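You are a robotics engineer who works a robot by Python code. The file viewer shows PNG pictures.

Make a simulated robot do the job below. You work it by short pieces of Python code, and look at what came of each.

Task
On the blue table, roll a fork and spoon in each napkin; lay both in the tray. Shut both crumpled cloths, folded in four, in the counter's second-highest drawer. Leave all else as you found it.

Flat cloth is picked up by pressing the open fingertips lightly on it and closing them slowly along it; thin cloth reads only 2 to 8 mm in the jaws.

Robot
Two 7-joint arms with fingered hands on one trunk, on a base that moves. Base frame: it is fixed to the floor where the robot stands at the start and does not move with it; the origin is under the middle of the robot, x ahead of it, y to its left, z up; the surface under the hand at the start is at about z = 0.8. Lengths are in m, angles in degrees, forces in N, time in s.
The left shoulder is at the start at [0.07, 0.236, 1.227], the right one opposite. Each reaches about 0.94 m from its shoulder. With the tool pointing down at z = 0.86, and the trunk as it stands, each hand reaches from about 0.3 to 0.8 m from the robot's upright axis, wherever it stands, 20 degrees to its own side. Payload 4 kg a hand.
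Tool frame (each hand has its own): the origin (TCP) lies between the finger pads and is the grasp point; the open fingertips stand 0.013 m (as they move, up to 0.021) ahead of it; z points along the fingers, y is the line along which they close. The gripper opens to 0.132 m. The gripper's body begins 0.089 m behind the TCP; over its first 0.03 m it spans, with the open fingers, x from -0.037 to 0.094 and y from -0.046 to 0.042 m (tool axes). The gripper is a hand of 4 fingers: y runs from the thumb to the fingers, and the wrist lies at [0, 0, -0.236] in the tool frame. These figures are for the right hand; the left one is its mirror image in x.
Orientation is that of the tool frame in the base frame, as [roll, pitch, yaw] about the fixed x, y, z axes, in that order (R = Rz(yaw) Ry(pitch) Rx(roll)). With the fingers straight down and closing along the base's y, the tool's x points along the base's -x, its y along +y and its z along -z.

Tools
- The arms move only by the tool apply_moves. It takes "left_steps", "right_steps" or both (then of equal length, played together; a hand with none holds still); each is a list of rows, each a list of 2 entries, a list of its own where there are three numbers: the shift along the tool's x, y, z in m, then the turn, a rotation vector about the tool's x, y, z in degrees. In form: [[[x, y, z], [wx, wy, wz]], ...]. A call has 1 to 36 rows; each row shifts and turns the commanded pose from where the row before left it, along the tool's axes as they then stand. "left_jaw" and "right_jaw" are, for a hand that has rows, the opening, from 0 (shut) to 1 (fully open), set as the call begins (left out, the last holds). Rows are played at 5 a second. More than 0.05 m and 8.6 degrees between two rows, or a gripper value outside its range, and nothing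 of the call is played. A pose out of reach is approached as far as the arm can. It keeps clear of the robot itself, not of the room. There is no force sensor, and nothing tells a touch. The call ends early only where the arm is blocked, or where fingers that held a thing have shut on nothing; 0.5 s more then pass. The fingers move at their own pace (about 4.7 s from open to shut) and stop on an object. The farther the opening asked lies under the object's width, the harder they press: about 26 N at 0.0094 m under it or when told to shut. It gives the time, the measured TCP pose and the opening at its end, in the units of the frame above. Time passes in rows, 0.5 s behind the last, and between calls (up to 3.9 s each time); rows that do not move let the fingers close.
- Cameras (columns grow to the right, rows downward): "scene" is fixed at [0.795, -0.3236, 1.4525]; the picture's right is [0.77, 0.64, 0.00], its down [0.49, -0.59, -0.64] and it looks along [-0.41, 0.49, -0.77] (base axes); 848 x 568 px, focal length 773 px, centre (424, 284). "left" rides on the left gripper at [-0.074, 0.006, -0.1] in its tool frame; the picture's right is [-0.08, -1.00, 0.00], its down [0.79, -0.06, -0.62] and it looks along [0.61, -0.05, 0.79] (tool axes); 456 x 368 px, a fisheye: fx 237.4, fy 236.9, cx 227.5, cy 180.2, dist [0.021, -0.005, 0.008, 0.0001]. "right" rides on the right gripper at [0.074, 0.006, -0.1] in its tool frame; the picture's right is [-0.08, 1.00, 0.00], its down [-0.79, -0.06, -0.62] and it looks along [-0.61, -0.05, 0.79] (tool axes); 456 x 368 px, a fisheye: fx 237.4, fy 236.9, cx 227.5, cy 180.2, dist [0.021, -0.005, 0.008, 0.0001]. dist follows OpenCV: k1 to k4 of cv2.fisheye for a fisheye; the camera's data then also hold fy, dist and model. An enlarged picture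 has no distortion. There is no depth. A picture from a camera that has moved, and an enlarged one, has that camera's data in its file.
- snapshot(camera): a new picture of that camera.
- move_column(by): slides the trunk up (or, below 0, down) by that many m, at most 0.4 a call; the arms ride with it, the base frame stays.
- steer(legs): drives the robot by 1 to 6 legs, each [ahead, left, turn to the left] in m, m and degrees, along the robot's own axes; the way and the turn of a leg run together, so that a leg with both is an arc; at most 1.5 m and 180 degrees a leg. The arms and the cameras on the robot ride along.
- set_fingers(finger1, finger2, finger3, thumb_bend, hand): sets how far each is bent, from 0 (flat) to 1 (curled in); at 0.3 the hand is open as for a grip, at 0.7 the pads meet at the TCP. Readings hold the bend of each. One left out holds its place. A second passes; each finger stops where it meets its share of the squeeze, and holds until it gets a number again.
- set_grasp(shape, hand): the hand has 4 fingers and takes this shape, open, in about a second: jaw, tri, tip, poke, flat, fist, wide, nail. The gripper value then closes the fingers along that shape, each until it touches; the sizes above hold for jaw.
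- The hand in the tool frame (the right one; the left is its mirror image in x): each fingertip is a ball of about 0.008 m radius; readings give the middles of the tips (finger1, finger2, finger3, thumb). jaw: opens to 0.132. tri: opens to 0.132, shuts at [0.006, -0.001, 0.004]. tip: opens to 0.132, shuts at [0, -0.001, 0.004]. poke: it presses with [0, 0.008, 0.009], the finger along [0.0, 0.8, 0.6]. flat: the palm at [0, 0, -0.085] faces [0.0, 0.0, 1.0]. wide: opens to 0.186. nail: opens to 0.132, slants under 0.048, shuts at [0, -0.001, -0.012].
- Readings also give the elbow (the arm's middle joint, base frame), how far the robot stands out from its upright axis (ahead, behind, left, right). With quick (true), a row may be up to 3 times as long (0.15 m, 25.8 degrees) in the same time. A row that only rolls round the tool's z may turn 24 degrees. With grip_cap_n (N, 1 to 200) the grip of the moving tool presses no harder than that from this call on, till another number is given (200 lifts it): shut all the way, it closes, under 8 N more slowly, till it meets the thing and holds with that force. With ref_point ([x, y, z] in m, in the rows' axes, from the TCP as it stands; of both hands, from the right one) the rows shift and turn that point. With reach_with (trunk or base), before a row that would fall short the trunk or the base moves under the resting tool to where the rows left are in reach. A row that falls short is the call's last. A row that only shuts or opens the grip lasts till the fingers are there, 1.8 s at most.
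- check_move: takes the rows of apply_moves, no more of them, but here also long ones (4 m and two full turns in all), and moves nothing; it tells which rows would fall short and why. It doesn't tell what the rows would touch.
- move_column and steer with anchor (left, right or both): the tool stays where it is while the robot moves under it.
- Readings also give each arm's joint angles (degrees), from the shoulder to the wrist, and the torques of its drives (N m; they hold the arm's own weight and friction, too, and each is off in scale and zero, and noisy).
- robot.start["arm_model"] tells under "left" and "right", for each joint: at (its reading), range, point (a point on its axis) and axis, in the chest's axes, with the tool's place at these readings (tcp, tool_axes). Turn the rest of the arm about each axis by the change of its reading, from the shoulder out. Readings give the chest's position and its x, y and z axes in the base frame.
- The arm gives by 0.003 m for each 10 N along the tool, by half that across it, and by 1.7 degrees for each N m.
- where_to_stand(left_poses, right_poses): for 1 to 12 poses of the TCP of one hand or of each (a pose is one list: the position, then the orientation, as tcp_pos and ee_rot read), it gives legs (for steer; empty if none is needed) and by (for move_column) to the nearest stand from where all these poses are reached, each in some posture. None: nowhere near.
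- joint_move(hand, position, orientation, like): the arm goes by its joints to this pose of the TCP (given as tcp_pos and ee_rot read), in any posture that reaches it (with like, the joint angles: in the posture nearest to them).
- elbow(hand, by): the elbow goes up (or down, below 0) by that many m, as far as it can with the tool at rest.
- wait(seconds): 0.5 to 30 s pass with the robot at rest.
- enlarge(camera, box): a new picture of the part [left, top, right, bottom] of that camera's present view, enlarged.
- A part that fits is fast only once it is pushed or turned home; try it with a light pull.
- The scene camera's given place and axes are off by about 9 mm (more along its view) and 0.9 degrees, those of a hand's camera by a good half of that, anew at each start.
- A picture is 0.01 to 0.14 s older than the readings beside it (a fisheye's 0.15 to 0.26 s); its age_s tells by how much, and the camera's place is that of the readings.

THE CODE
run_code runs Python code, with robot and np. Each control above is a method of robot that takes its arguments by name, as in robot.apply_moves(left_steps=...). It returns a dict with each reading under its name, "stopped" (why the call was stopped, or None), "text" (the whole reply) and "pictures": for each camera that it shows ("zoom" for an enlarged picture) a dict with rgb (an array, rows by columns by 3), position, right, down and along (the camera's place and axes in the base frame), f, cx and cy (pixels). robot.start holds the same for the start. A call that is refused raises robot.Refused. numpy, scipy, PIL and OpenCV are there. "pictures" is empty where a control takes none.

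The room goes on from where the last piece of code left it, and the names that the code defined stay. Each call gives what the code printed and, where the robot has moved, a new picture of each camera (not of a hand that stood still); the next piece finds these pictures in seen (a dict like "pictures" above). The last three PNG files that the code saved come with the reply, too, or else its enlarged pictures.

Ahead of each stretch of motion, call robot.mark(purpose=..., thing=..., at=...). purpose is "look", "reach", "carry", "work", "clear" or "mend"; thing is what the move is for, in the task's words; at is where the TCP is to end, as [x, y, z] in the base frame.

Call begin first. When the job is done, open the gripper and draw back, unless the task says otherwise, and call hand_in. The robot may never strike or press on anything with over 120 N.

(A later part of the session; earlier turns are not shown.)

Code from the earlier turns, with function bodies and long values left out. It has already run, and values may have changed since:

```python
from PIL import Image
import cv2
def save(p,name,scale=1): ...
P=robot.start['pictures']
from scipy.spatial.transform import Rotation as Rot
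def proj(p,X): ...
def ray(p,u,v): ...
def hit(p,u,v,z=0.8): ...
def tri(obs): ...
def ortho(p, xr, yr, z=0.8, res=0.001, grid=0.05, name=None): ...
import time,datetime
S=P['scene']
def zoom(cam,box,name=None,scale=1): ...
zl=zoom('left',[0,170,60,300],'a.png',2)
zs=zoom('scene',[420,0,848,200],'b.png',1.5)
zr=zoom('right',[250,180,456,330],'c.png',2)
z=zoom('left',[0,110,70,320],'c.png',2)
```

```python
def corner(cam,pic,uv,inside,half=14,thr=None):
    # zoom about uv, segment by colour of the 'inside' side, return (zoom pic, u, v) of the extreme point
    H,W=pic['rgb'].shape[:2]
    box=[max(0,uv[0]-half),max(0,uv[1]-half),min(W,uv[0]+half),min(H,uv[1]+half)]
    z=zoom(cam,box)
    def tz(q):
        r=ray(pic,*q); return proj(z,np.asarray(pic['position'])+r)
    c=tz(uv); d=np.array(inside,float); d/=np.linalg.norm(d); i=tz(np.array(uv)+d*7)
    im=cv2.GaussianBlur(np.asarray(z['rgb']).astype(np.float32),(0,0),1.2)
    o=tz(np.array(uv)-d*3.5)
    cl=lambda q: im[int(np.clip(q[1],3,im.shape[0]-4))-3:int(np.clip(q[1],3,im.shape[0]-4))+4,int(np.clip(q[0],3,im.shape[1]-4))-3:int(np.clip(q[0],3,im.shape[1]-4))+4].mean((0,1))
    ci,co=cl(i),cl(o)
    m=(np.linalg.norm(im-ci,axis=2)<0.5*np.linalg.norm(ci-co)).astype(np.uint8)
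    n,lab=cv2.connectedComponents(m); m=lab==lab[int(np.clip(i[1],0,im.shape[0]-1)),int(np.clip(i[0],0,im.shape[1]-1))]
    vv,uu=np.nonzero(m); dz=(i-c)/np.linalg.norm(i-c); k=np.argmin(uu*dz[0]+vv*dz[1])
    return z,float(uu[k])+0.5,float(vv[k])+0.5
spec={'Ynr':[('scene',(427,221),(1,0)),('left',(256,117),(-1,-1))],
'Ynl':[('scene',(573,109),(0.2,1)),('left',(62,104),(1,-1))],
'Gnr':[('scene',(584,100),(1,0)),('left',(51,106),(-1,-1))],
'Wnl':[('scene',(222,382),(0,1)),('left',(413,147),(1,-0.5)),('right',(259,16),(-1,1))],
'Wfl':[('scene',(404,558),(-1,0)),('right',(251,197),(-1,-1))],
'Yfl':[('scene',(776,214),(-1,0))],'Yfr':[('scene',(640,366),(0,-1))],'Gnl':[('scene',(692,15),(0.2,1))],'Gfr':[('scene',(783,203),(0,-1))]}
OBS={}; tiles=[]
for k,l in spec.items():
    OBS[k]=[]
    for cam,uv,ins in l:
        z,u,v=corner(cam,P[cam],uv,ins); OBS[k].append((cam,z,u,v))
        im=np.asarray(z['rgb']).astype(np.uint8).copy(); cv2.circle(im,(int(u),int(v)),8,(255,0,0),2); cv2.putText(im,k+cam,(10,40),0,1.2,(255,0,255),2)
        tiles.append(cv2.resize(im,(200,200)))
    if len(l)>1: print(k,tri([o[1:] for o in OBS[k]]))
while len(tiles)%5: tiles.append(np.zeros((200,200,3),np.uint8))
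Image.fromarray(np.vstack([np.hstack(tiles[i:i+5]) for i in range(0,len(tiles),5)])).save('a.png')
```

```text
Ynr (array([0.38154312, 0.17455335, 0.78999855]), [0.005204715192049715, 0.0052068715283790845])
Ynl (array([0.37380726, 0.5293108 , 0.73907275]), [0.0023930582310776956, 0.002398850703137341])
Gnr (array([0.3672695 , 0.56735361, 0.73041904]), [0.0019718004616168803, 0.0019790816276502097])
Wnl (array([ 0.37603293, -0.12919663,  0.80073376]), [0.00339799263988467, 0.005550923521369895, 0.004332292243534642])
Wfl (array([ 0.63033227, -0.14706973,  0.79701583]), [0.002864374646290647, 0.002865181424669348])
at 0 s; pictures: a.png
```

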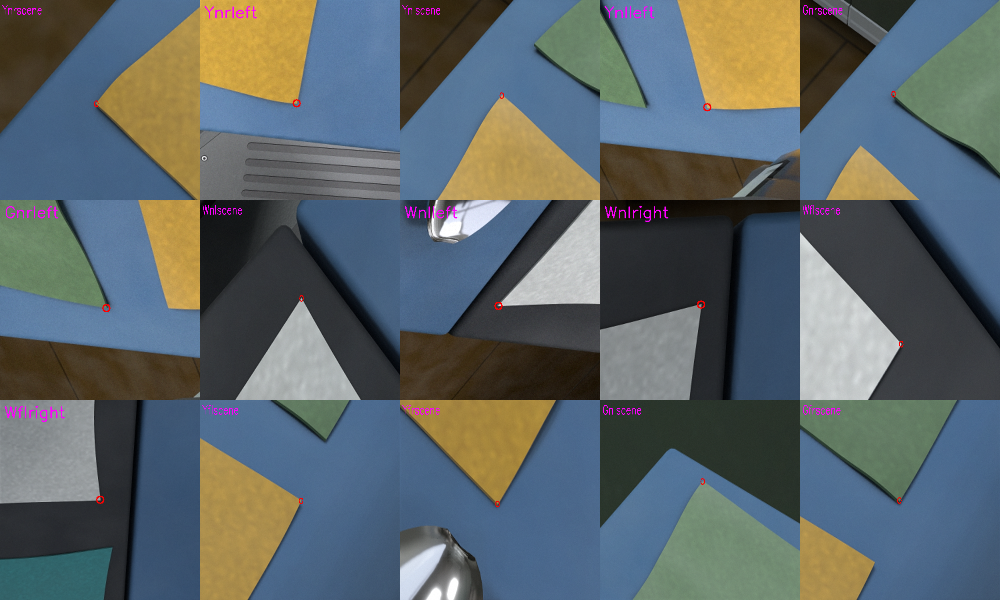

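```python
last=dict(robot.start)
def pose(h,r=None):
    r=r or last
    return np.array(r[h+'_tcp_pos'],float),Rot.from_euler('xyz',r[h+'_ee_rot'],degrees=True)
def tips(h,r=None):
    r=r or last; p,R=pose(h,r); return p+R.apply(np.array(r[h+'_fingertips']))
def mark_pts(z,pts,rad=0.008):
    im=np.asarray(z['rgb']).astype(np.uint8).copy()
    for X in pts:
        u,v=proj(z,X); d=np.linalg.norm(X-np.asarray(z['position']))
        if abs(u)<5000: cv2.circle(im,(int(round(u)),int(round(v))),max(2,int(rad/d*z['f'])),(255,0,0),1)
    return im
T=[]
for h,idx in (('left',3),('left',1),('right',3),('right',1)):
    X=tips(h)[idx]; u,v=proj(S,X); z=zoom('scene',[u-60,max(0,v-40),u+60,max(0,v-40)+80]); OBS['tip%s%d'%(h,idx)]=z
    T.append(mark_pts(z,tips(h))); print(h,idx,X,u,v,proj(z,X))
Image.fromarray(np.vstack([np.hstack(T[:2]),np.hstack(T[2:])])).save('a.png')
T=[]
for h in ('left','right'):
    for idx in (3,1):
        X=tips(h)[idx]; u,v=proj(P[h],X); z=zoom(h,[u-45,v-45,u+45,v+45]); T.append(mark_pts(z,tips(h)))
Image.fromarray(np.vstack([np.hstack(T[:2]),np.hstack(T[2:])])).save('b.png')
```

```text
left 3 [0.43492409 0.14083549 1.00787065] 443.2966695311012 100.73249959422913 [426.06180049 289.22230348]
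left 1 [0.43383425 0.29123237 1.00831907] 534.2871101795223 29.583674243622198 [426.05463893 209.04217803]
right 3 [ 0.45779503 -0.24310767  0.96263554] 132.41611292549993 421.54541649878513 [426.99397477 287.87812363]
right 1 [ 0.4579597  -0.09410866  0.9619748 ] 283.64854873677183 296.812354634414 [428.59275757 289.73975577]
at 0 s; pictures: a.png, b.png
```

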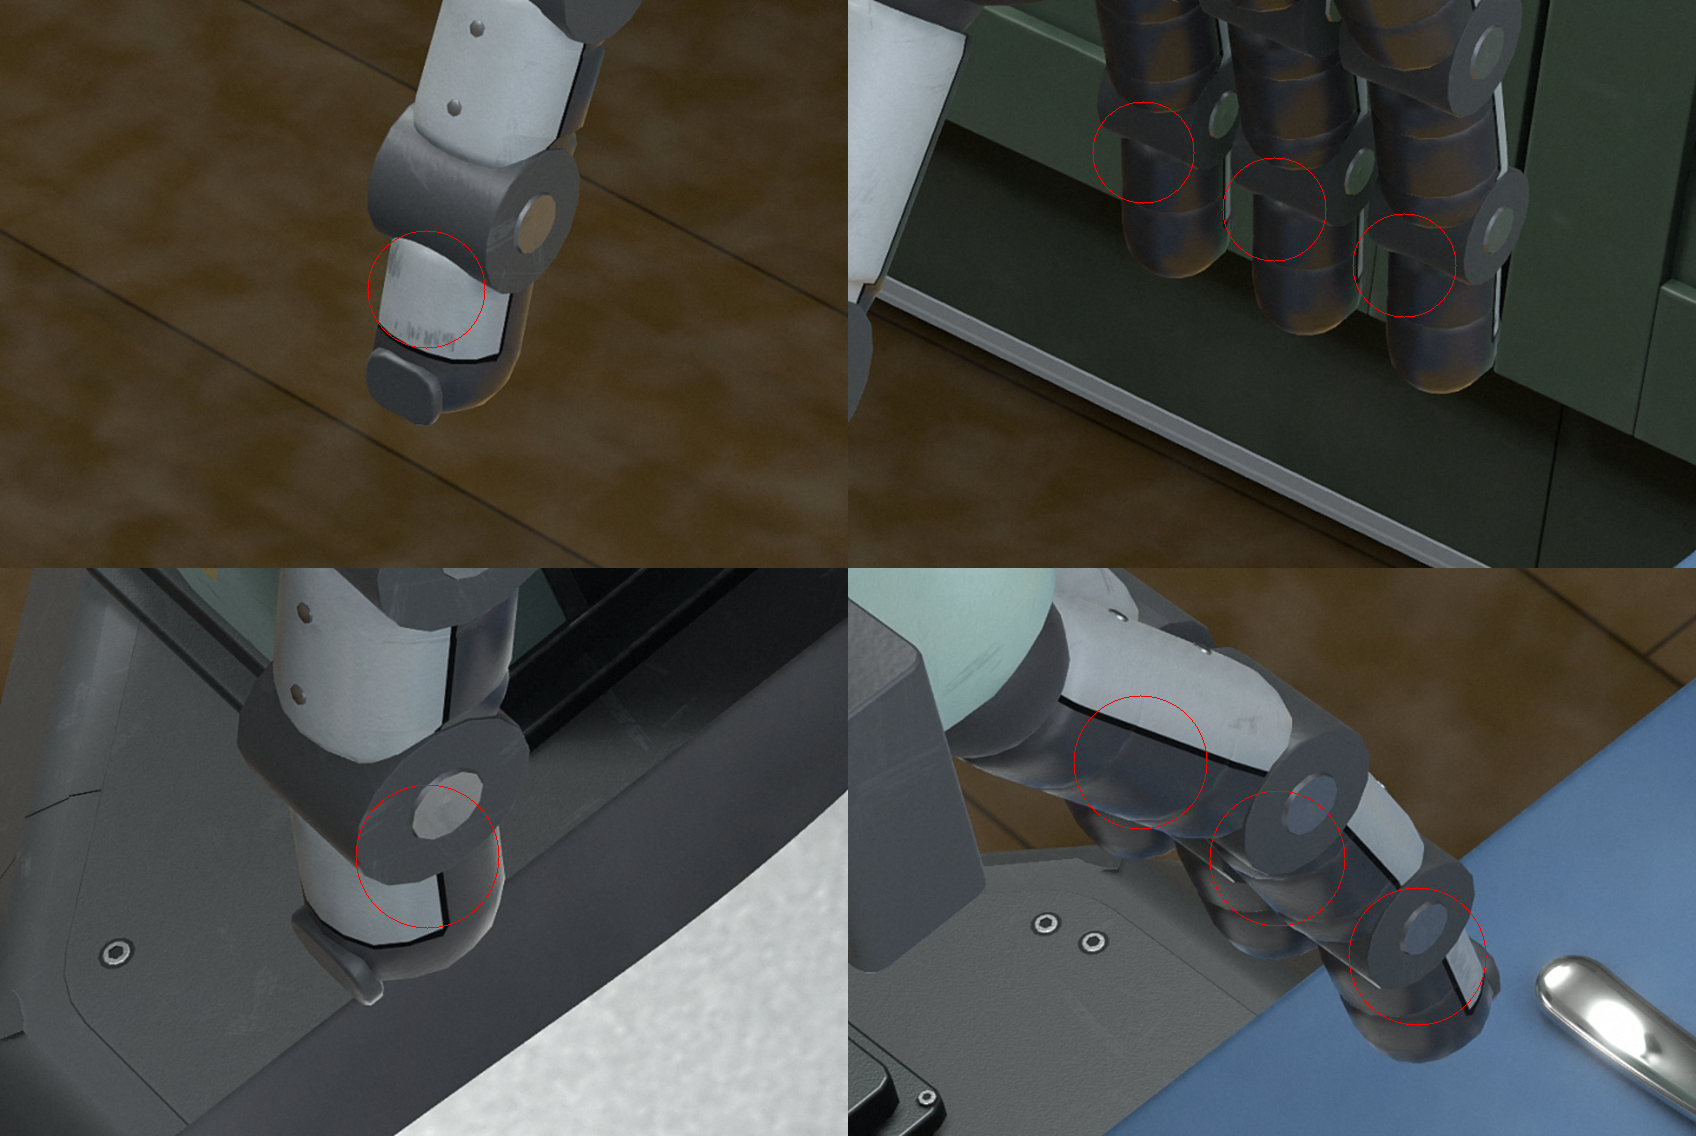

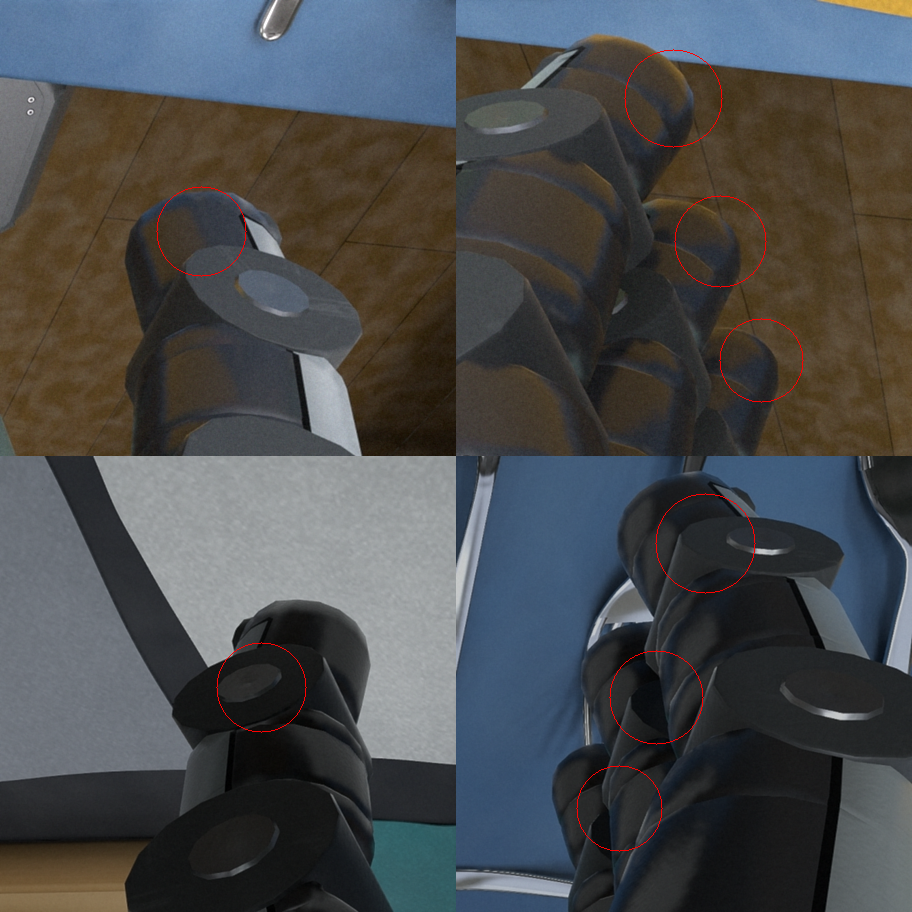

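```python
from scipy.optimize import least_squares
CAL={'scene':np.zeros(6),'left':np.zeros(6),'right':np.zeros(6)}
def fix(p,cam,c=None):
    # correction in the camera's own axes: shift (m), rotation vector (rad)
    c=CAL[cam] if c is None else c
    q=dict(p); M=np.stack([p['right'],p['down'],p['along']],1)
    q['position']=np.asarray(p['position'])+M@c[:3]; M2=M@Rot.from_rotvec(c[3:]).as_matrix()
    q['right'],q['down'],q['along']=M2.T; return q
slim=lambda p:{k:v for k,v in p.items() if k!='rgb'}
TIPOBS=[]  # cam, pic, u, v, X, sigma, hand-pose id
for key,h,l in (('tipleft3','left',[(3,455,348)]),('tipleft1','left',[(2,326,225),(1,457,282),(0,593,340)]),('tipright3','right',[(3,412,330)]),('tipright1','right',[(0,282,227),(1,418,324),(2,572,424)])):
    for i,u,v in l: TIPOBS.append(('scene',slim(OBS[key]),u,v,tips(h)[i],0.0015,h+'0'))
for h,ll in (('left',[(3,[(3,190,252)]),(1,[(0,628-456,98),(1,685-456,252),(2,728-456,378)])]),('right',[(3,[(3,305,662-456)]),(1,[(0,678-456,532-456),(1,635-456,675-456),(2,600-456,792-456)])])):
    for idx,l in ll:
        X=tips(h)[idx]; u,v=proj(P[h],X); z=zoom(h,[u-45,v-45,u+45,v+45])
        for i,u,v in l: TIPOBS.append((h,slim(z),u,v,tips(h)[i],0.0015,None))
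PL={k:[(c,slim(z),u,v,(c+'0' if c!='scene' else None)) for c,z,u,v in OBS[k]] for k in spec}
def bundle(verbose=True):
    keys=[k for k in PL if len(PL[k])>1]
    ids=sorted({o[4] for k in keys for o in PL[k] if o[4]}|{o[6] for o in TIPOBS if o[6]})
    x0=np.concatenate([CAL['scene'],CAL['left'],CAL['right'],[0.8],np.zeros(3*len(ids))]+[hit(PL[k][0][1],*PL[k][0][2:4])[:2] for k in keys])
    def f(x):
        C={'scene':x[:6],'left':x[6:12],'right':x[12:18]}; zt=x[18]; D={i:x[19+3*n:22+3*n] for n,i in enumerate(ids)}; o0=19+3*len(ids)
        r=[x[:3]/np.array([.006,.006,.01]),x[3:6]/np.radians(.6),x[6:9]/.004,x[9:12]/np.radians(.5),x[12:15]/.004,x[15:18]/np.radians(.5),[(zt-0.8)/0.02],x[19:o0]/0.0022]
        for n,k in enumerate(keys):
            X=np.array([x[o0+2*n],x[o0+2*n+1],zt+0.002])
            for c,p,u,v,i in PL[k]:
                q=fix(p,c,C[c]); r.append(np.cross(X-q['position']-(D[i] if i else 0),ray(q,u,v))/0.001)
        for c,p,u,v,X,sg,i in TIPOBS:
            q=fix(p,c,C[c]); r.append(np.cross(X+(D[i] if i else 0)-q['position'],ray(q,u,v))/sg)
        return np.concatenate(r)
    s=least_squares(f,x0,x_scale=0.01); x=s.x
    CAL['scene'],CAL['left'],CAL['right']=x[:6].copy(),x[6:12].copy(),x[12:18].copy()
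    cov=np.linalg.inv(s.jac.T@s.jac)
    if verbose:
        for c in CAL: print(c,np.round(CAL[c][:3]*1000,1),np.round(np.degrees(CAL[c][3:]),2))
        print('table z',x[18],'+-',cov[18,18]**.5,'cost',s.cost,len(s.fun))
        print({i:np.round(x[19+3*n:22+3*n]*1000,1) for n,i in enumerate(ids)})
    return x[18]
ZT=bundle()
np.set_printoptions(precision=4,suppress=True)
for k in PL: print(k,[hit(fix(p,c),u,v,ZT+0.002)[:2] for c,p,u,v,i in PL[k]])
```

```text
scene [ 0.2 -0.2  2.6] [ 0.59 -0.11 -0.59]
left [ 2.8 -1.5  2.7] [0.31 0.24 0.17]
right [-1.3  3.5 -7.5] [ 0.1   0.02 -0.11]
table z 0.8024891693685691 +- 0.0028341950314697217 cost 7.896902960689669 106
{'left0': array([ 1.5, -0.4, -0.2]), 'right0': array([-1.4,  0.3,  0.3])}
Ynr [array([0.3864, 0.1717]), array([0.3849, 0.1718])]
Ynl [array([0.4001, 0.4662]), array([0.3984, 0.4672])]
Gnr [array([0.3981, 0.4915]), array([0.396 , 0.4919])]
Wnl [array([ 0.3756, -0.1281]), array([ 0.3743, -0.1275]), array([ 0.3774, -0.1282])]
Wfl [array([ 0.6276, -0.1446]), array([ 0.6289, -0.1452])]
Yfl [array([0.6952, 0.4505])]
Yfr [array([0.681 , 0.1537])]
Gnl [array([0.4121, 0.786 ])]
Gfr [array([0.6934, 0.4736])]
at 0 s; pictures: 033_zoom.png, 034_zoom.png, 035_zoom.png
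```

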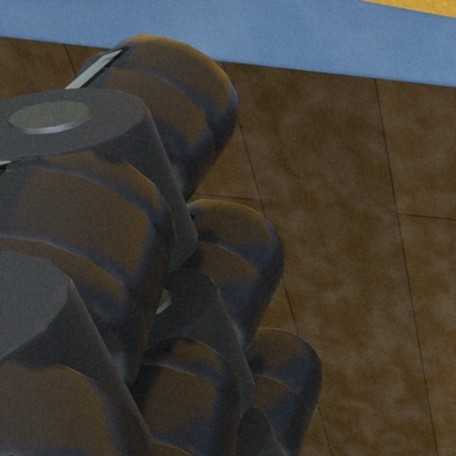

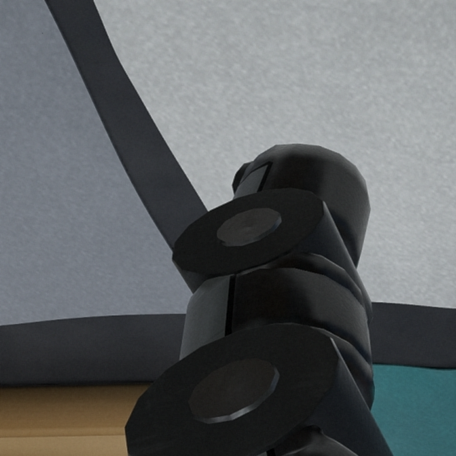

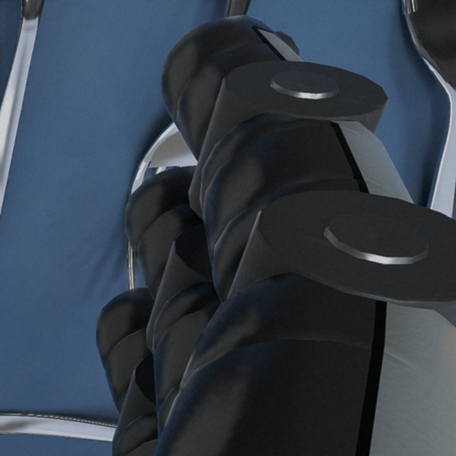

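```python
def zoomat(cam,pts,pad=10,pic=None):
    pic=pic or robot.snapshot(camera=cam)['pictures'][cam]
    uv=proj(fix(pic,cam),np.array(pts,float)); H,W=pic['rgb'].shape[:2]
    box=[max(0,uv[:,0].min()-pad),max(0,uv[:,1].min()-pad),min(W,uv[:,0].max()+pad),min(H,uv[:,1].max()+pad)]
    return fix(zoom(cam,box),cam)
def rect(xr,yr,z=0.8): return [[x,y,z] for x in xr for y in yr]
xr,yr=(0.37,0.72),(-0.12,0.16)
zs=zoomat('scene',rect(xr,yr)); zl=zoomat('left',rect((0.37,0.6),(-0.1,0.1)),2); zr=zoomat('right',rect((0.37,0.62),(-0.1,0.1)),2)
Image.fromarray(np.hstack([ortho(z,xr,yr,z=0.802,res=0.0005,grid=0.025) for z in (zs,zl,zr)])).save('a.png')
save(zl,'b.png',2)
```

```text
at 0 s; pictures: a.png, b.png
```

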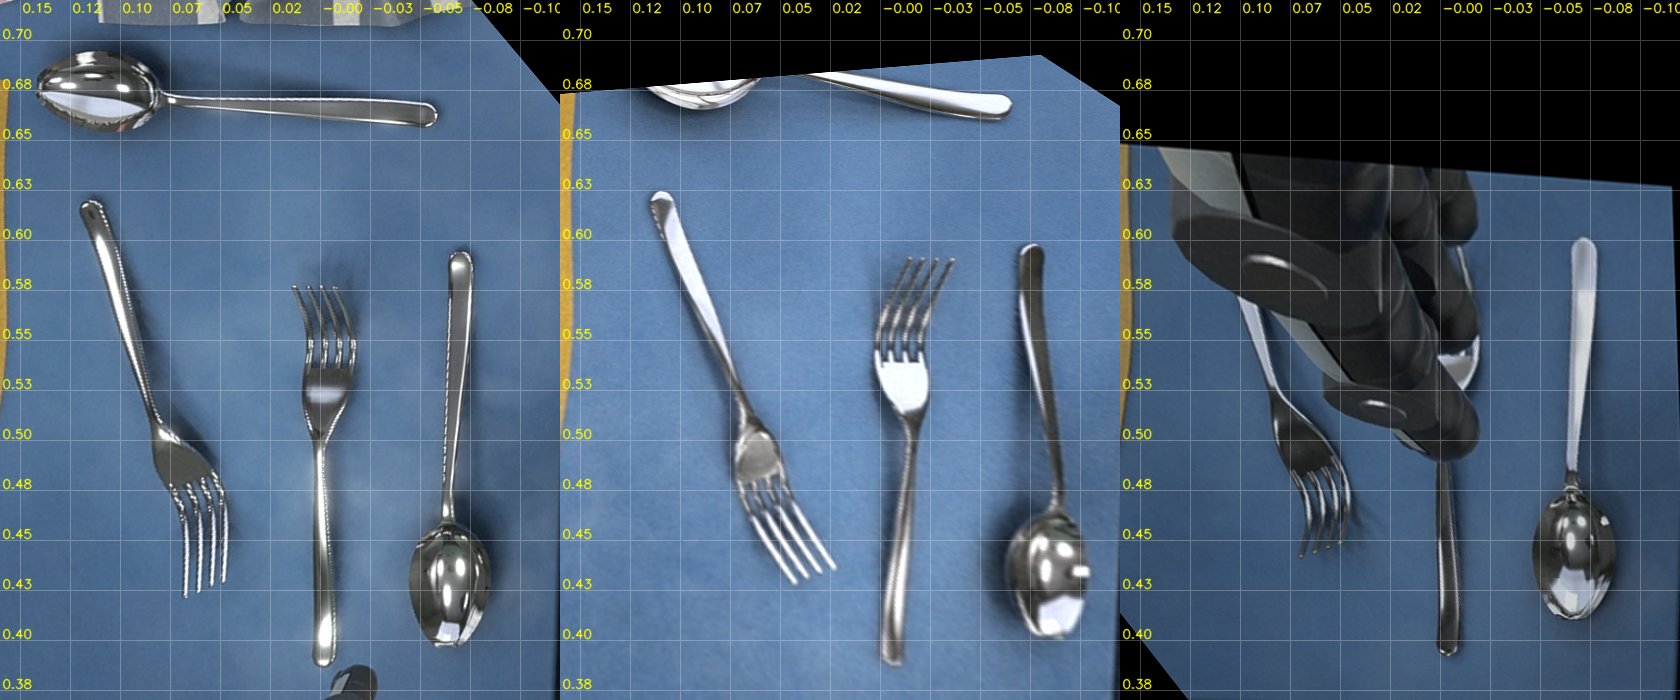

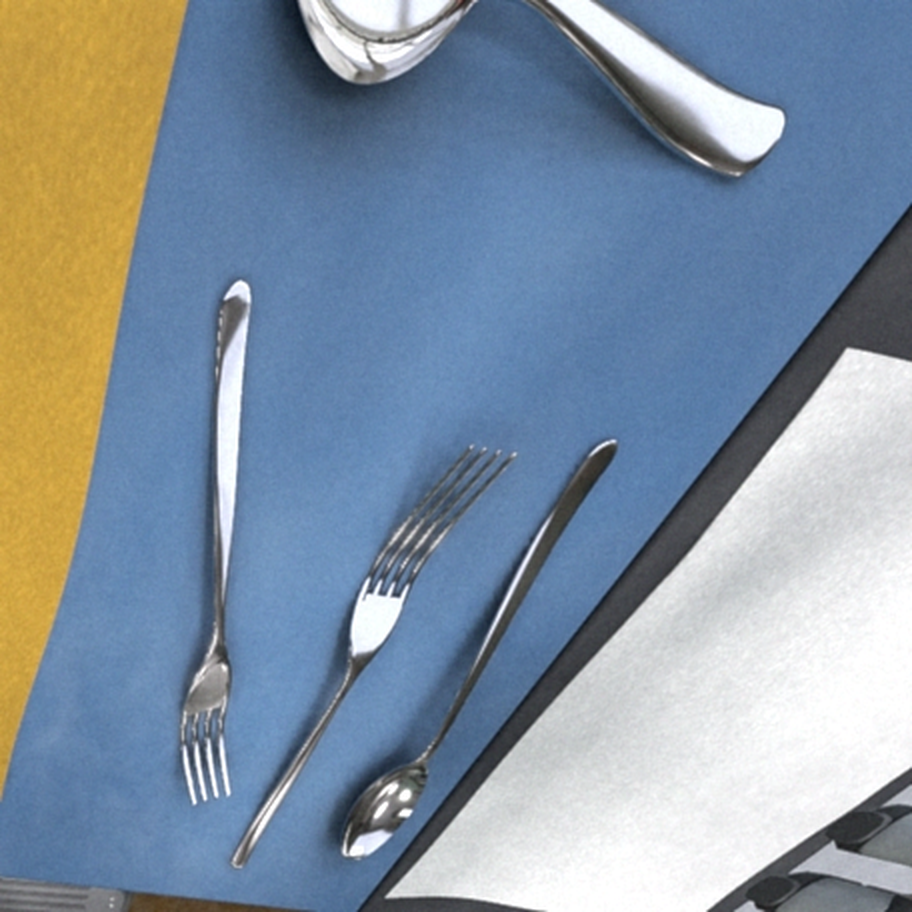

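```python
def ori(yaw=90.,tilt=0.,side=0.):
    # yaw: heading of the tool's y (thumb->fingers) in the base frame, fingers down.
    # tilt: turn about the tool's x (positive: tool z leans toward -y_tool); side: turn about the tool's y
    return Rot.from_euler('z',yaw-90,degrees=True)*Rot.from_euler('xyz',[180,0,180],degrees=True)*Rot.from_euler('x',tilt,degrees=True)*Rot.from_euler('y',side,degrees=True)
CMD={h:(pose(h)[0],ori(90)) for h in ('left','right')}
def dense(K,blend,n=60):
    Ps=[np.array(k[0],float) for k in K]; Rs=[k[1] for k in K]; m=len(K)-1
    out=[]
    for j in range(m*n+1):
        u=j/n; k=int(round(u)); done=False
        if 0<k<m:
            a,b=blend[k]
            t=u-k
            if a>0 and -a<t<b:
                s=0.5+0.5*(t/a if t<0 else t/b); al=(1-s)**2*a; be=s*s*b
                p=Ps[k]+al*(Ps[k-1]-Ps[k])+be*(Ps[k+1]-Ps[k])
                R=Rs[k]*Rot.from_rotvec(al*(Rs[k].inv()*Rs[k-1]).as_rotvec()+be*(Rs[k].inv()*Rs[k+1]).as_rotvec()); done=True
        if not done:
            k=min(int(u),m-1); t=u-k
            p=Ps[k]+t*(Ps[k+1]-Ps[k]); R=Rs[k]*Rot.from_rotvec(t*(Rs[k].inv()*Rs[k+1]).as_rotvec())
        out.append((p,R))
    return out
def plan(left=None,right=None,v=0.04,w=7.5,v0=0.015,v1=0.012,blend=0.04,acc=0.35):
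    K={h:[CMD[h]]+[(np.array(k[0],float),k[1]) for k in ks] for h,ks in (('left',left),('right',right)) if ks}
    m=len(next(iter(K.values())))-1
    L=[max(np.linalg.norm(K[h][i+1][0]-K[h][i][0]) for h in K)+1e-6 for i in range(m)]
    bl=[None]+[(min(.5,blend/L[i-1]),min(.5,blend/L[i])) for i in range(1,m)]
    D={h:dense(K[h],bl) for h in K}; N=len(next(iter(D.values())))
    ds=np.max([[np.linalg.norm(D[h][i+1][0]-D[h][i][0]) for i in range(N-1)] for h in D],0)
    da=np.max([[np.degrees((D[h][i][1].inv()*D[h][i+1][1]).magnitude()) for i in range(N-1)] for h in D],0)
    s=np.cumsum(ds)-ds/2; vv=np.minimum(v,np.minimum(v0+acc*s,v1+acc*(ds.sum()-s)))
    c=np.concatenate([[0],np.cumsum(np.maximum(ds/vv,da/w)+1e-9)]); n=max(1,int(np.ceil(c[-1]-1e-4)))
    out={}
    for h in D:
        o=[]
        for q in np.interp(np.arange(1,n+1)*c[-1]/n,c,np.arange(N)):
            i=min(int(q),N-2); t=q-i; a,b=D[h][i],D[h][i+1]
            o.append((a[0]+t*(b[0]-a[0]),a[1]*Rot.from_rotvec(t*(a[1].inv()*b[1]).as_rotvec())))
        out[h]=o
    return out
def torows(start,poses):
    p,R=start; rows=[]
    for q,Q in poses:
        rows.append([[round(float(x),5) for x in R.inv().apply(q-p)],[round(float(x),3) for x in np.degrees((R.inv()*Q).as_rotvec())]]); p,R=q,Q
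    return rows
LOG=[]
def upd(r):
    global last
    last={**last,**{k:v for k,v in r.items() if k!='pictures'}}; LOG.append({k:v for k,v in r.items() if k not in('pictures','text')})
def sync(*hs):
    for h in hs or ('left','right'): CMD[h]=pose(h)
def report(hs=('left','right'),full=False):
    for h in hs:
        p,R=pose(h); q,Q=CMD[h]
        print(h[0].upper(),p,'err mm',np.round((p-q)*1000,1),'deg',np.round(np.degrees((R*Q.inv()).as_rotvec()),1),'gap',last[h+'_finger_gap'],'bend',last[h+'_bend'],'j',[int(round(a)) for a in last[h+'_joint angles']])
        if full: print('   tips',last[h+'_fingertips'],'tq',last[h+'_joint torques'])
def play(pl,lj=None,rj=None,quiet=False,**kw):
    n=len(next(iter(pl.values()))); r=None
    for i in range(0,n,36):
        a={}
        for h in pl: a[h+'_steps']=torows(CMD[h],pl[h][i:i+36])
        if i==0:
            if lj is not None: a['left_jaw']=float(lj)
            if rj is not None: a['right_jaw']=float(rj)
        r=robot.apply_moves(**a,**kw); upd(r)
        for h in pl: CMD[h]=pl[h][min(i+36,n)-1]
        if r['stopped']:
            print('STOPPED:',r['stopped']); report(tuple(pl),True); sync(*pl); raise RuntimeError('stopped')
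    if not quiet: print('t',last['t'],'rows',n); report(tuple(pl))
    return r
def go(left=None,right=None,lj=None,rj=None,hold=0,quiet=False,cap=None,**kw):
    pl=plan(left,right,**kw)
    for h in pl: pl[h]+=[pl[h][-1]]*hold
    return play(pl,lj,rj,quiet,**({'grip_cap_n':cap} if cap else {}))
def chk(left=None,right=None,**kw):
    pl=plan(left,right,**kw); n=len(next(iter(pl.values()))); st=int(np.ceil(n/36))
    r=robot.check_move(**{h+'_steps':torows(CMD[h],pl[h][::-1][::st][::-1]) for h in pl}); print(n,'rows:',r['text'][:900])
def grip(lj=None,rj=None,n=1,cap=None,quiet=False):
    pl={h:[CMD[h]]*n for h,j in (('left',lj),('right',rj)) if j is not None}
    return play(pl,lj,rj,quiet,**({'grip_cap_n':cap} if cap else {}))
print(ori(180,30).as_matrix())
chk(left=[([0.536,0.082,0.875],ori(109.8)),([0.536,0.082,0.82],ori(109.8))],right=[([0.5,-0.0715,0.875],ori(90)),([0.5,-0.0715,0.82],ori(90))])
```

```text
[[-0.    -0.866  0.5  ]
 [-1.     0.    -0.   ]
 [ 0.    -0.5   -0.866]]
10 rows: every row is in reach
left fingertips at the last pose, as now bent (base frame): [[0.533, 0.161, 0.816], [0.511, 0.153, 0.816], [0.49, 0.145, 0.816], [0.563, 0.012, 0.816]]
right fingertips at the last pose, as now bent (base frame): [[0.478, 0.002, 0.816], [0.501, 0.002, 0.816], [0.524, 0.002, 0.816], [0.5, -0.147, 0.817]]
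at 0 s; pictures: scene
```

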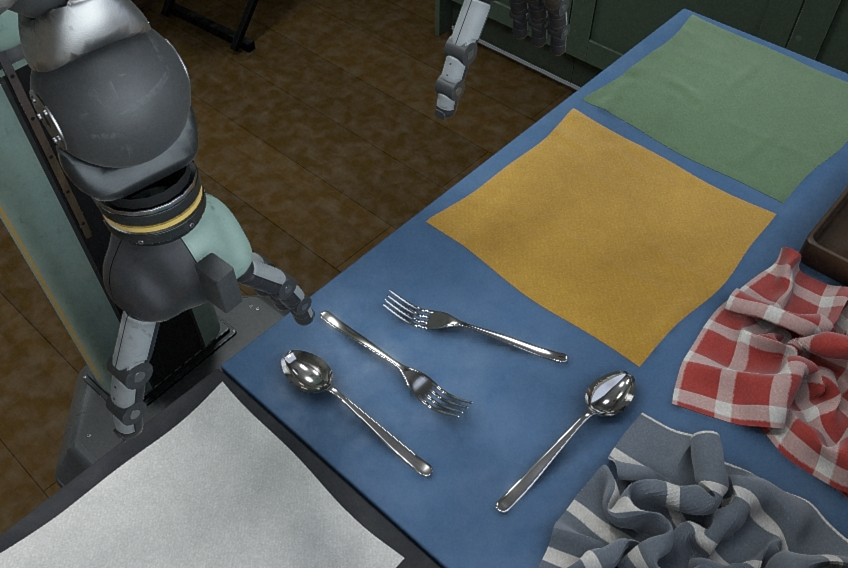

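```python
robot.mark(purpose='reach',thing='spoon and fork',at=[0.5,-0.0715,0.821])
r=go(left=[([0.536,0.082,0.865],ori(109.8))],right=[([0.5,-0.0715,0.865],ori(90))],lj=0.26,rj=0.26,v=0.015,v0=0.01,v1=0.008)
report(full=True); print(r['text'])
```

```text
t 4.4 rows 16
L [0.5354 0.0831 0.8646] err mm [-0.6  1.1 -0.4] deg [ 0.4 -0.3  0.2] gap 0.0351 bend [0.6, 0.6, 0.6, 0.59] j [106, 16, -122, 95, -61, 12, -82]
R [ 0.5006 -0.0714  0.8662] err mm [0.6 0.1 1.2] deg [-0.1 -0.3 -0.1] gap 0.0356 bend [0.6, 0.6, 0.6, 0.59] j [105, 17, -119, 102, -64, 9, 83]
L [0.5354 0.0831 0.8646] err mm [-0.6  1.1 -0.4] deg [ 0.4 -0.3  0.2] gap 0.0351 bend [0.6, 0.6, 0.6, 0.59] j [106, 16, -122, 95, -61, 12, -82]
   tips [[-0.0232, 0.0243, 0.0052], [0.0004, 0.0244, 0.005], [0.0225, 0.0246, 0.0051], [0.0001, -0.027, 0.0035]] tq [21.45, 0.88, 8.52, -2.04, -0.11, -0.14, -0.02]
R [ 0.5006 -0.0714  0.8662] err mm [0.6 0.1 1.2] deg [-0.1 -0.3 -0.1] gap 0.0356 bend [0.6, 0.6, 0.6, 0.59] j [105, 17, -119, 102, -64, 9, 83]
   tips [[0.0227, 0.0241, 0.0053], [0.0006, 0.024, 0.0045], [-0.023, 0.0235, 0.0053], [-0.0001, -0.0269, 0.0023]] tq [22.58, 0.22, 8.06, -1.63, -0.09, 0.19, 0.16]
t: 4.4
left_tcp_pos: [0.5354, 0.0831, 0.8646]
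left_ee_rot: [179.7, 0.4, -160.0]
left_finger_gap: 0.0351
left_shape: jaw
left_bend: [0.6, 0.6, 0.6, 0.59]
left_fingertips: [[-0.0232, 0.0243, 0.0052], [0.0004, 0.0244, 0.005], [0.0225, 0.0246, 0.0051], [0.0001, -0.027, 0.0035]]
left_joint angles: [106.2, 15.8, -122.5, 95.2, -61.2, 12.5, -81.8]
left_joint torques: [21.45, 0.88, 8.52, -2.04, -0.11, -0.14, -0.02]
left_elbow: [0.403, 0.3048, 1.306]
right_tcp_pos: [0.5006, -0.0714, 0.8662]
right_ee_rot: [-179.9, 0.3, 179.9]
right_finger_gap: 0.0356
right_shape: jaw
right_bend: [0.6, 0.6, 0.6, 0.59]
right_fingertips: [[0.0227, 0.0241, 0.0053], [0.0006, 0.024, 0.0045], [-0.023, 0.0235, 0.0053], [-0.0001, -0.0269, 0.0023]]
right_joint angles: [105.1, 17.3, -118.8, 102.0, -63.6, 8.6, 83.4]
right_joint torques: [22.58, 0.22, 8.06, -1.63, -0.09, 0.19, 0.16]
right_elbow: [0.402, -0.313, 1.301]
left joints allow a turn about the tool's z of: [100.0, -260.0]
right joints allow a turn about the tool's z of: [90.0, -270.0]
trunk travel left (down, up): [-0.706, 0.234]
robot x, y, heading: [0.0001, 0.0021, 0.2]
stands out: [0.63, 0.29, 0.38, 0.38]
chest position: [0.005, 0.0001, 1.2267]
chest axes: [[1.0, 0.0, -0.0041], [0.0, 1.0, 0.0], [0.0041, 0.0, 1.0]]
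at 4 s; pictures: scene, right, left
```

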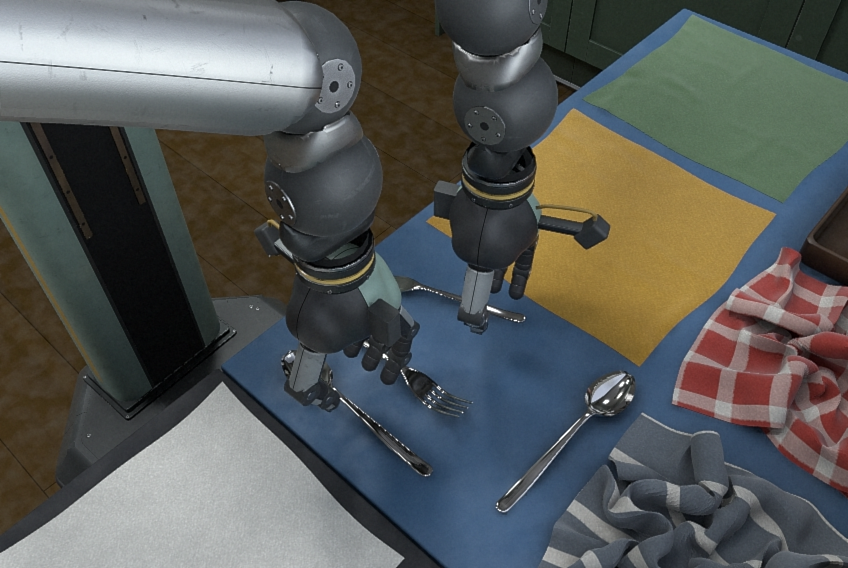

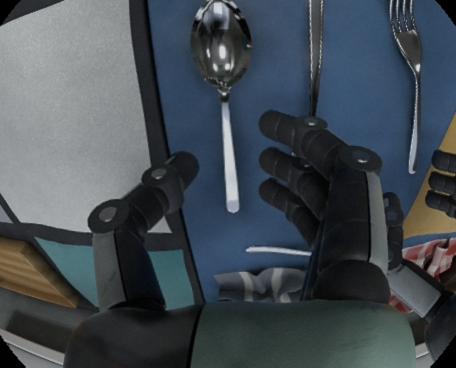

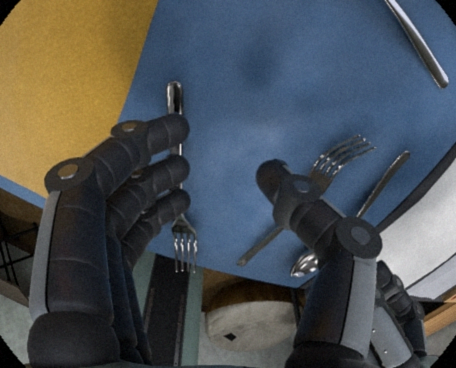

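```python
xr,yr=(0.37,0.72),(-0.12,0.2)
zs=zoomat('scene',rect(xr,yr)); zl=fix(zoom('left',[60,20,400,330]),'left'); zr=fix(zoom('right',[130,0,456,300]),'right')
Image.fromarray(np.hstack([ortho(z,xr,yr,z=0.808,res=0.0006,grid=0.02) for z in (zs,zl,zr)])).save('a.png')
```

```text
at 4 s; pictures: a.png
```

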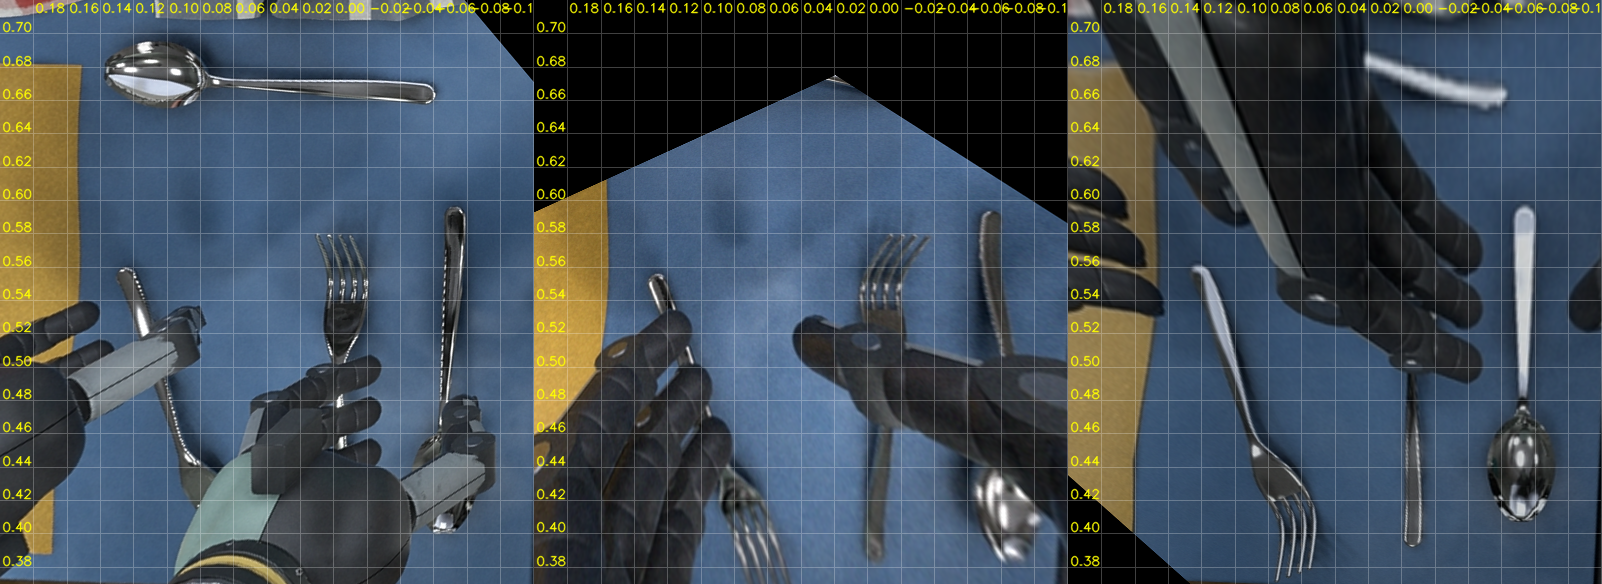

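```python
robot.mark(purpose='reach',thing='spoon and fork',at=[0.5,-0.072,0.8185])
r=go(left=[([0.4755,0.094,0.852],ori(110.2)),([0.4755,0.094,0.8165],ori(110.2))],right=[([0.5,-0.072,0.845],ori(90)),([0.5,-0.072,0.8185],ori(90))],v=0.02,v0=0.012,v1=0.005,blend=0.02)
report(full=True)
zl=fix(zoom('left',[120,60,340,280]),'left'); zr=fix(zoom('right',[120,60,340,280]),'right')
Image.fromarray(np.hstack([zl['rgb'],zr['rgb']])).save('a.png')
```

```text
t 6.3 rows 7
L [0.4757 0.0957 0.82  ] err mm [0.2 1.7 3.5] deg [ 0.6 -0.4  0.3] gap 0.0356 bend [0.6, 0.6, 0.6, 0.59] j [102, 19, -123, 106, -59, 2, -76]
R [ 0.5003 -0.0723  0.82  ] err mm [ 0.3 -0.3  1.5] deg [-0.1 -0.4 -0.1] gap 0.0356 bend [0.6, 0.6, 0.6, 0.59] j [100, 16, -121, 99, -61, 5, 82]
L [0.4757 0.0957 0.82  ] err mm [0.2 1.7 3.5] deg [ 0.6 -0.4  0.3] gap 0.0356 bend [0.6, 0.6, 0.6, 0.59] j [102, 19, -123, 106, -59, 2, -76]
   tips [[-0.0232, 0.0243, 0.0052], [0.0004, 0.0244, 0.005], [0.0225, 0.0246, 0.0051], [0.0001, -0.027, 0.0035]] tq [16.35, -0.83, 6.49, -1.21, 0.36, -0.29, -0.02]
R [ 0.5003 -0.0723  0.82  ] err mm [ 0.3 -0.3  1.5] deg [-0.1 -0.4 -0.1] gap 0.0356 bend [0.6, 0.6, 0.6, 0.59] j [100, 16, -121, 99, -61, 5, 82]
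   tips [[0.0227, 0.0241, 0.0053], [0.0006, 0.024, 0.0045], [-0.023, 0.0235, 0.0053], [-0.0001, -0.0269, 0.0023]] tq [22.13, -1.05, 7.59, -1.26, 0.09, 0.19, 0.04]
at 6 s; pictures: scene, right, left, a.png
```

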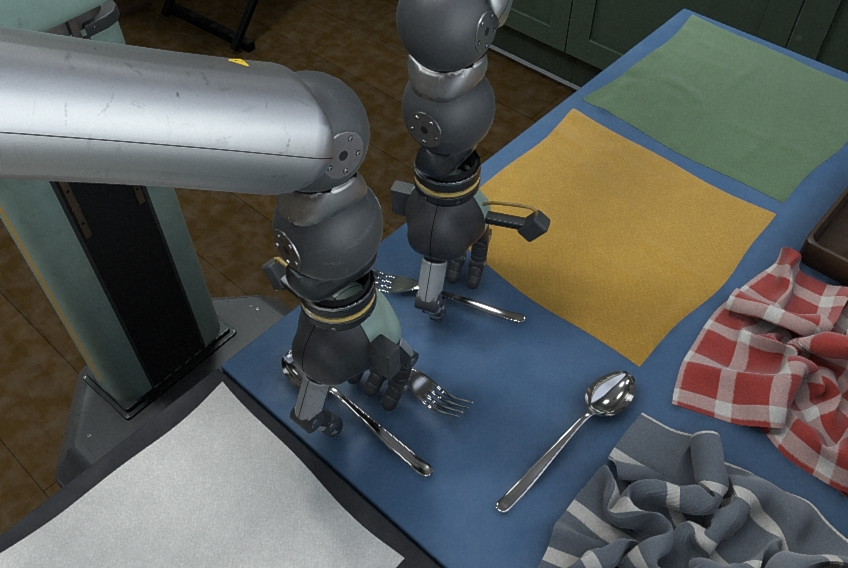

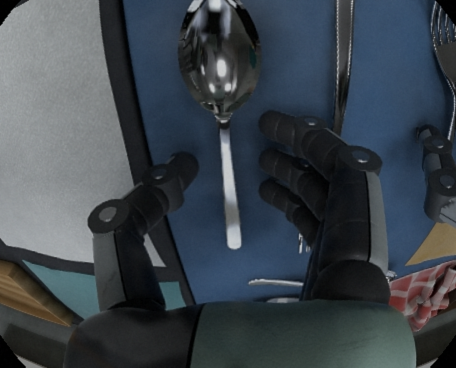

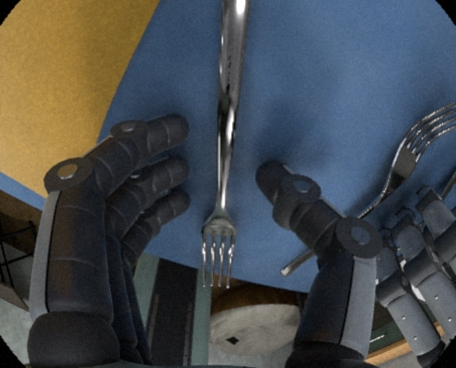

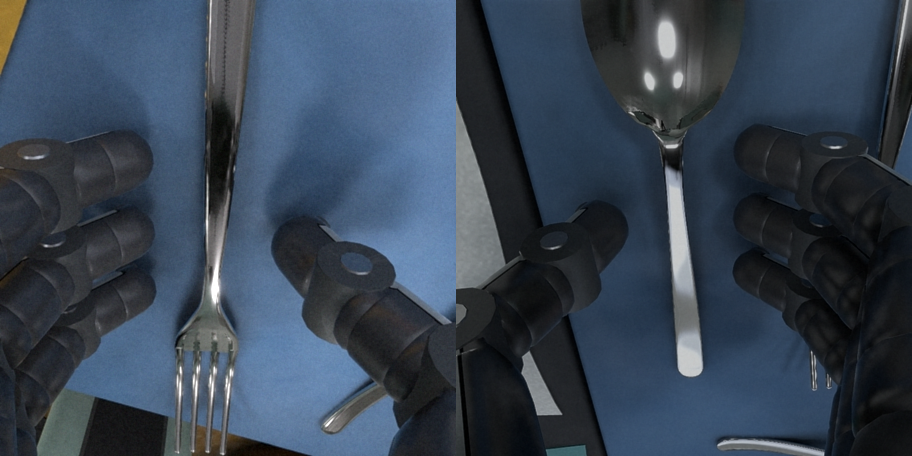

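```python
robot.mark(purpose='reach',thing='spoon and fork',at=[0.5,-0.072,0.819])
pl={'left':[(np.array([0.4755,0.094,0.8205]),ori(110.2))]*7,'right':[(np.array([0.5,-0.072,0.819]),ori(90))]*7}
play(pl,0,0,grip_cap_n=10); report(full=True)
zl=fix(zoom('left',[150,80,310,240]),'left'); zr=fix(zoom('right',[150,80,310,240]),'right')
Image.fromarray(np.hstack([zl['rgb'],zr['rgb']])).save('a.png')
```

```text
t 8.1 rows 7
L [0.4758 0.0956 0.821 ] err mm [0.3 1.6 0.5] deg [ 0.4 -0.4  0.3] gap 0.0047 bend [0.7, 0.7, 0.69, 0.67] j [102, 20, -123, 106, -59, 2, -75]
R [ 0.5007 -0.0723  0.8201] err mm [ 0.7 -0.3  1.1] deg [-0.1 -0.3 -0.2] gap 0.0026 bend [0.7, 0.69, 0.7, 0.68] j [100, 16, -121, 99, -61, 5, 82]
L [0.4758 0.0956 0.821 ] err mm [0.3 1.6 0.5] deg [ 0.4 -0.4  0.3] gap 0.0047 bend [0.7, 0.7, 0.69, 0.67] j [102, 20, -123, 106, -59, 2, -75]
   tips [[-0.0225, 0.008, 0.0062], [0.0005, 0.008, 0.0063], [0.023, 0.0088, 0.0048], [0.0, -0.0141, 0.0037]] tq [19.37, 0.28, 7.81, -0.71, 0.13, -0.17, -0.1]
R [ 0.5007 -0.0723  0.8201] err mm [ 0.7 -0.3  1.1] deg [-0.1 -0.3 -0.2] gap 0.0026 bend [0.7, 0.69, 0.7, 0.68] j [100, 16, -121, 99, -61, 5, 82]
   tips [[0.0235, 0.0078, 0.0043], [-0.0006, 0.0088, 0.0057], [-0.0232, 0.0085, 0.0049], [0.0001, -0.0131, 0.0036]] tq [22.59, 0.0, 7.75, -1.28, -0.09, 0.11, 0.14]
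at 8 s; pictures: scene, right, left, a.png
```

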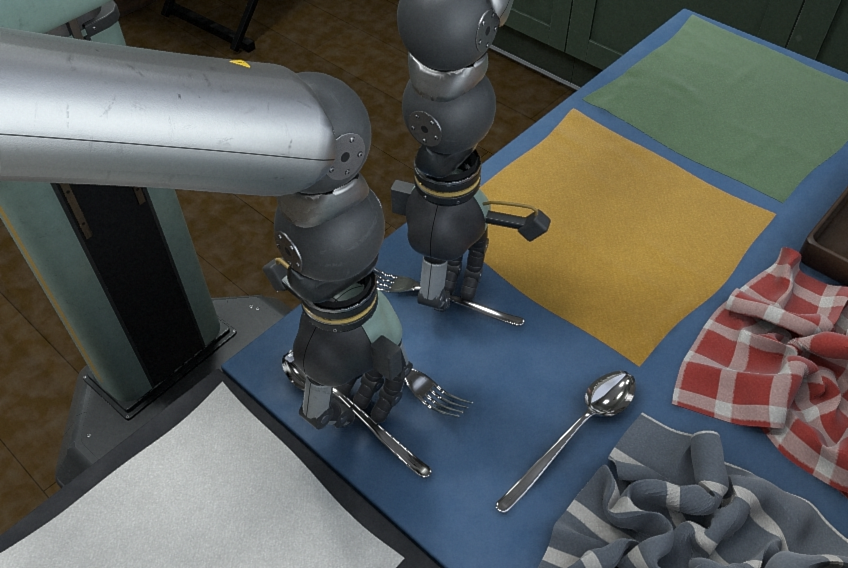

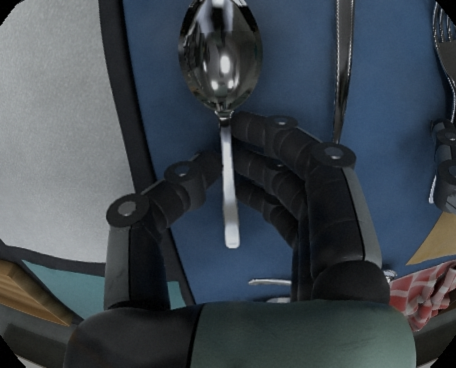

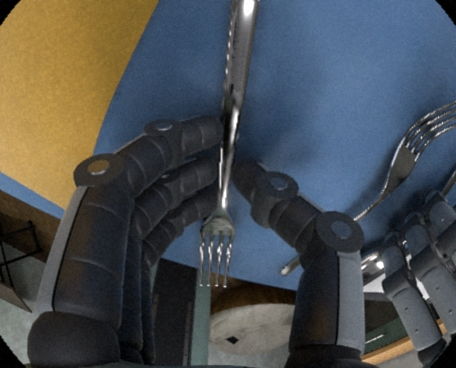

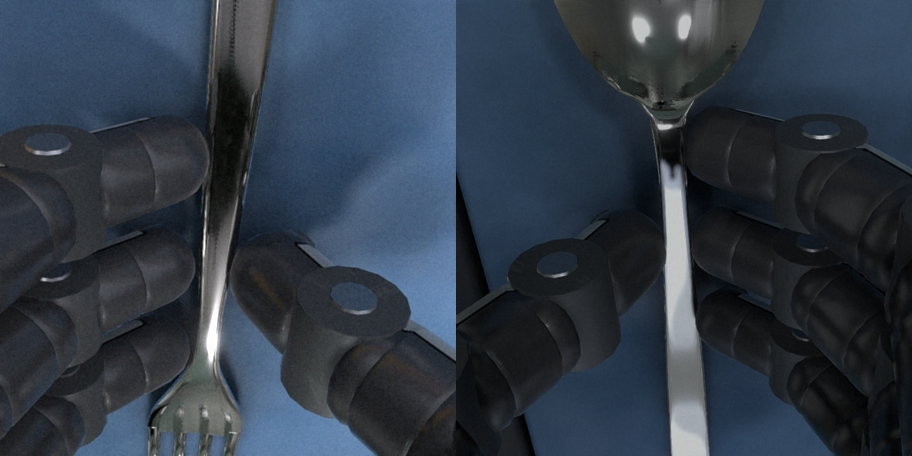

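```python
YAW=177.3
robot.mark(purpose='carry',thing='fork and spoon',at=[0.477,0.315,0.822])
r=go(left=[([0.4755,0.094,0.865],ori(110.2)),([0.477,0.0,0.865],ori(YAW))],right=[([0.5,-0.072,0.868],ori(90)),([0.47,-0.175,0.885],ori(YAW))],v=0.02,v0=0.007,v1=0.01,w=7,blend=0.025)
```

```text
STOPPED: stopped in row 9 (left hand): the held thing left the tool; the commanded pose is now the measured one
L [0.4767 0.0571 0.8641] err mm [-0.3 57.1 -0.9] deg [  0.5  -0.1 -40.1] gap 0.0 bend [0.73, 0.7, 0.72, 0.71] j [104, 16, -116, 105, -66, 6, -46]
   tips [[-0.0234, 0.0016, 0.0043], [-0.0002, 0.007, 0.007], [0.0216, 0.0028, 0.004], [-0.0006, -0.008, 0.0032]] tq [19.17, -0.37, 8.65, -0.91, -0.08, -0.19, -0.02]
R [ 0.4881 -0.1141  0.8757] err mm [18.1 60.9 -9.3] deg [  0.2  -0.2 -52.6] gap 0.0036 bend [0.71, 0.69, 0.71, 0.68] j [111, 22, -125, 109, -59, 10, 49]
   tips [[0.0231, 0.0065, 0.004], [-0.0004, 0.0092, 0.0042], [-0.0234, 0.0058, 0.0042], [-0.0002, -0.0102, 0.0032]] tq [22.27, -1.33, 8.02, -2.54, -0.03, 0.22, 0.17]
Traceback (most recent call last):
  File "code16", line 3, in <module>
    r=go(left=[([0.4755,0.094,0.865],ori(110.2)),([0.477,0.0,0.865],ori(YAW))],right=[([0.5,-0.072,0.868],ori(90)),([0.47,-0.175,0.885],ori(YAW))],v=0.02,v0=0.007,v1=0.01,w=7,blend=0.025)
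  File "code11", line 75, in go
    return play(pl,lj,rj,quiet,**({'grip_cap_n':cap} if cap else {}))
  File "code11", line 69, in play
    print('STOPPED:',r['stopped']); report(tuple(pl),True); sync(*pl); raise RuntimeError('stopped')
                                                                       ^^^^^^^^^^^^^^^^^^^^^^^^^^^^^
RuntimeError: stopped
at 10 s; pictures: scene, right, left
```

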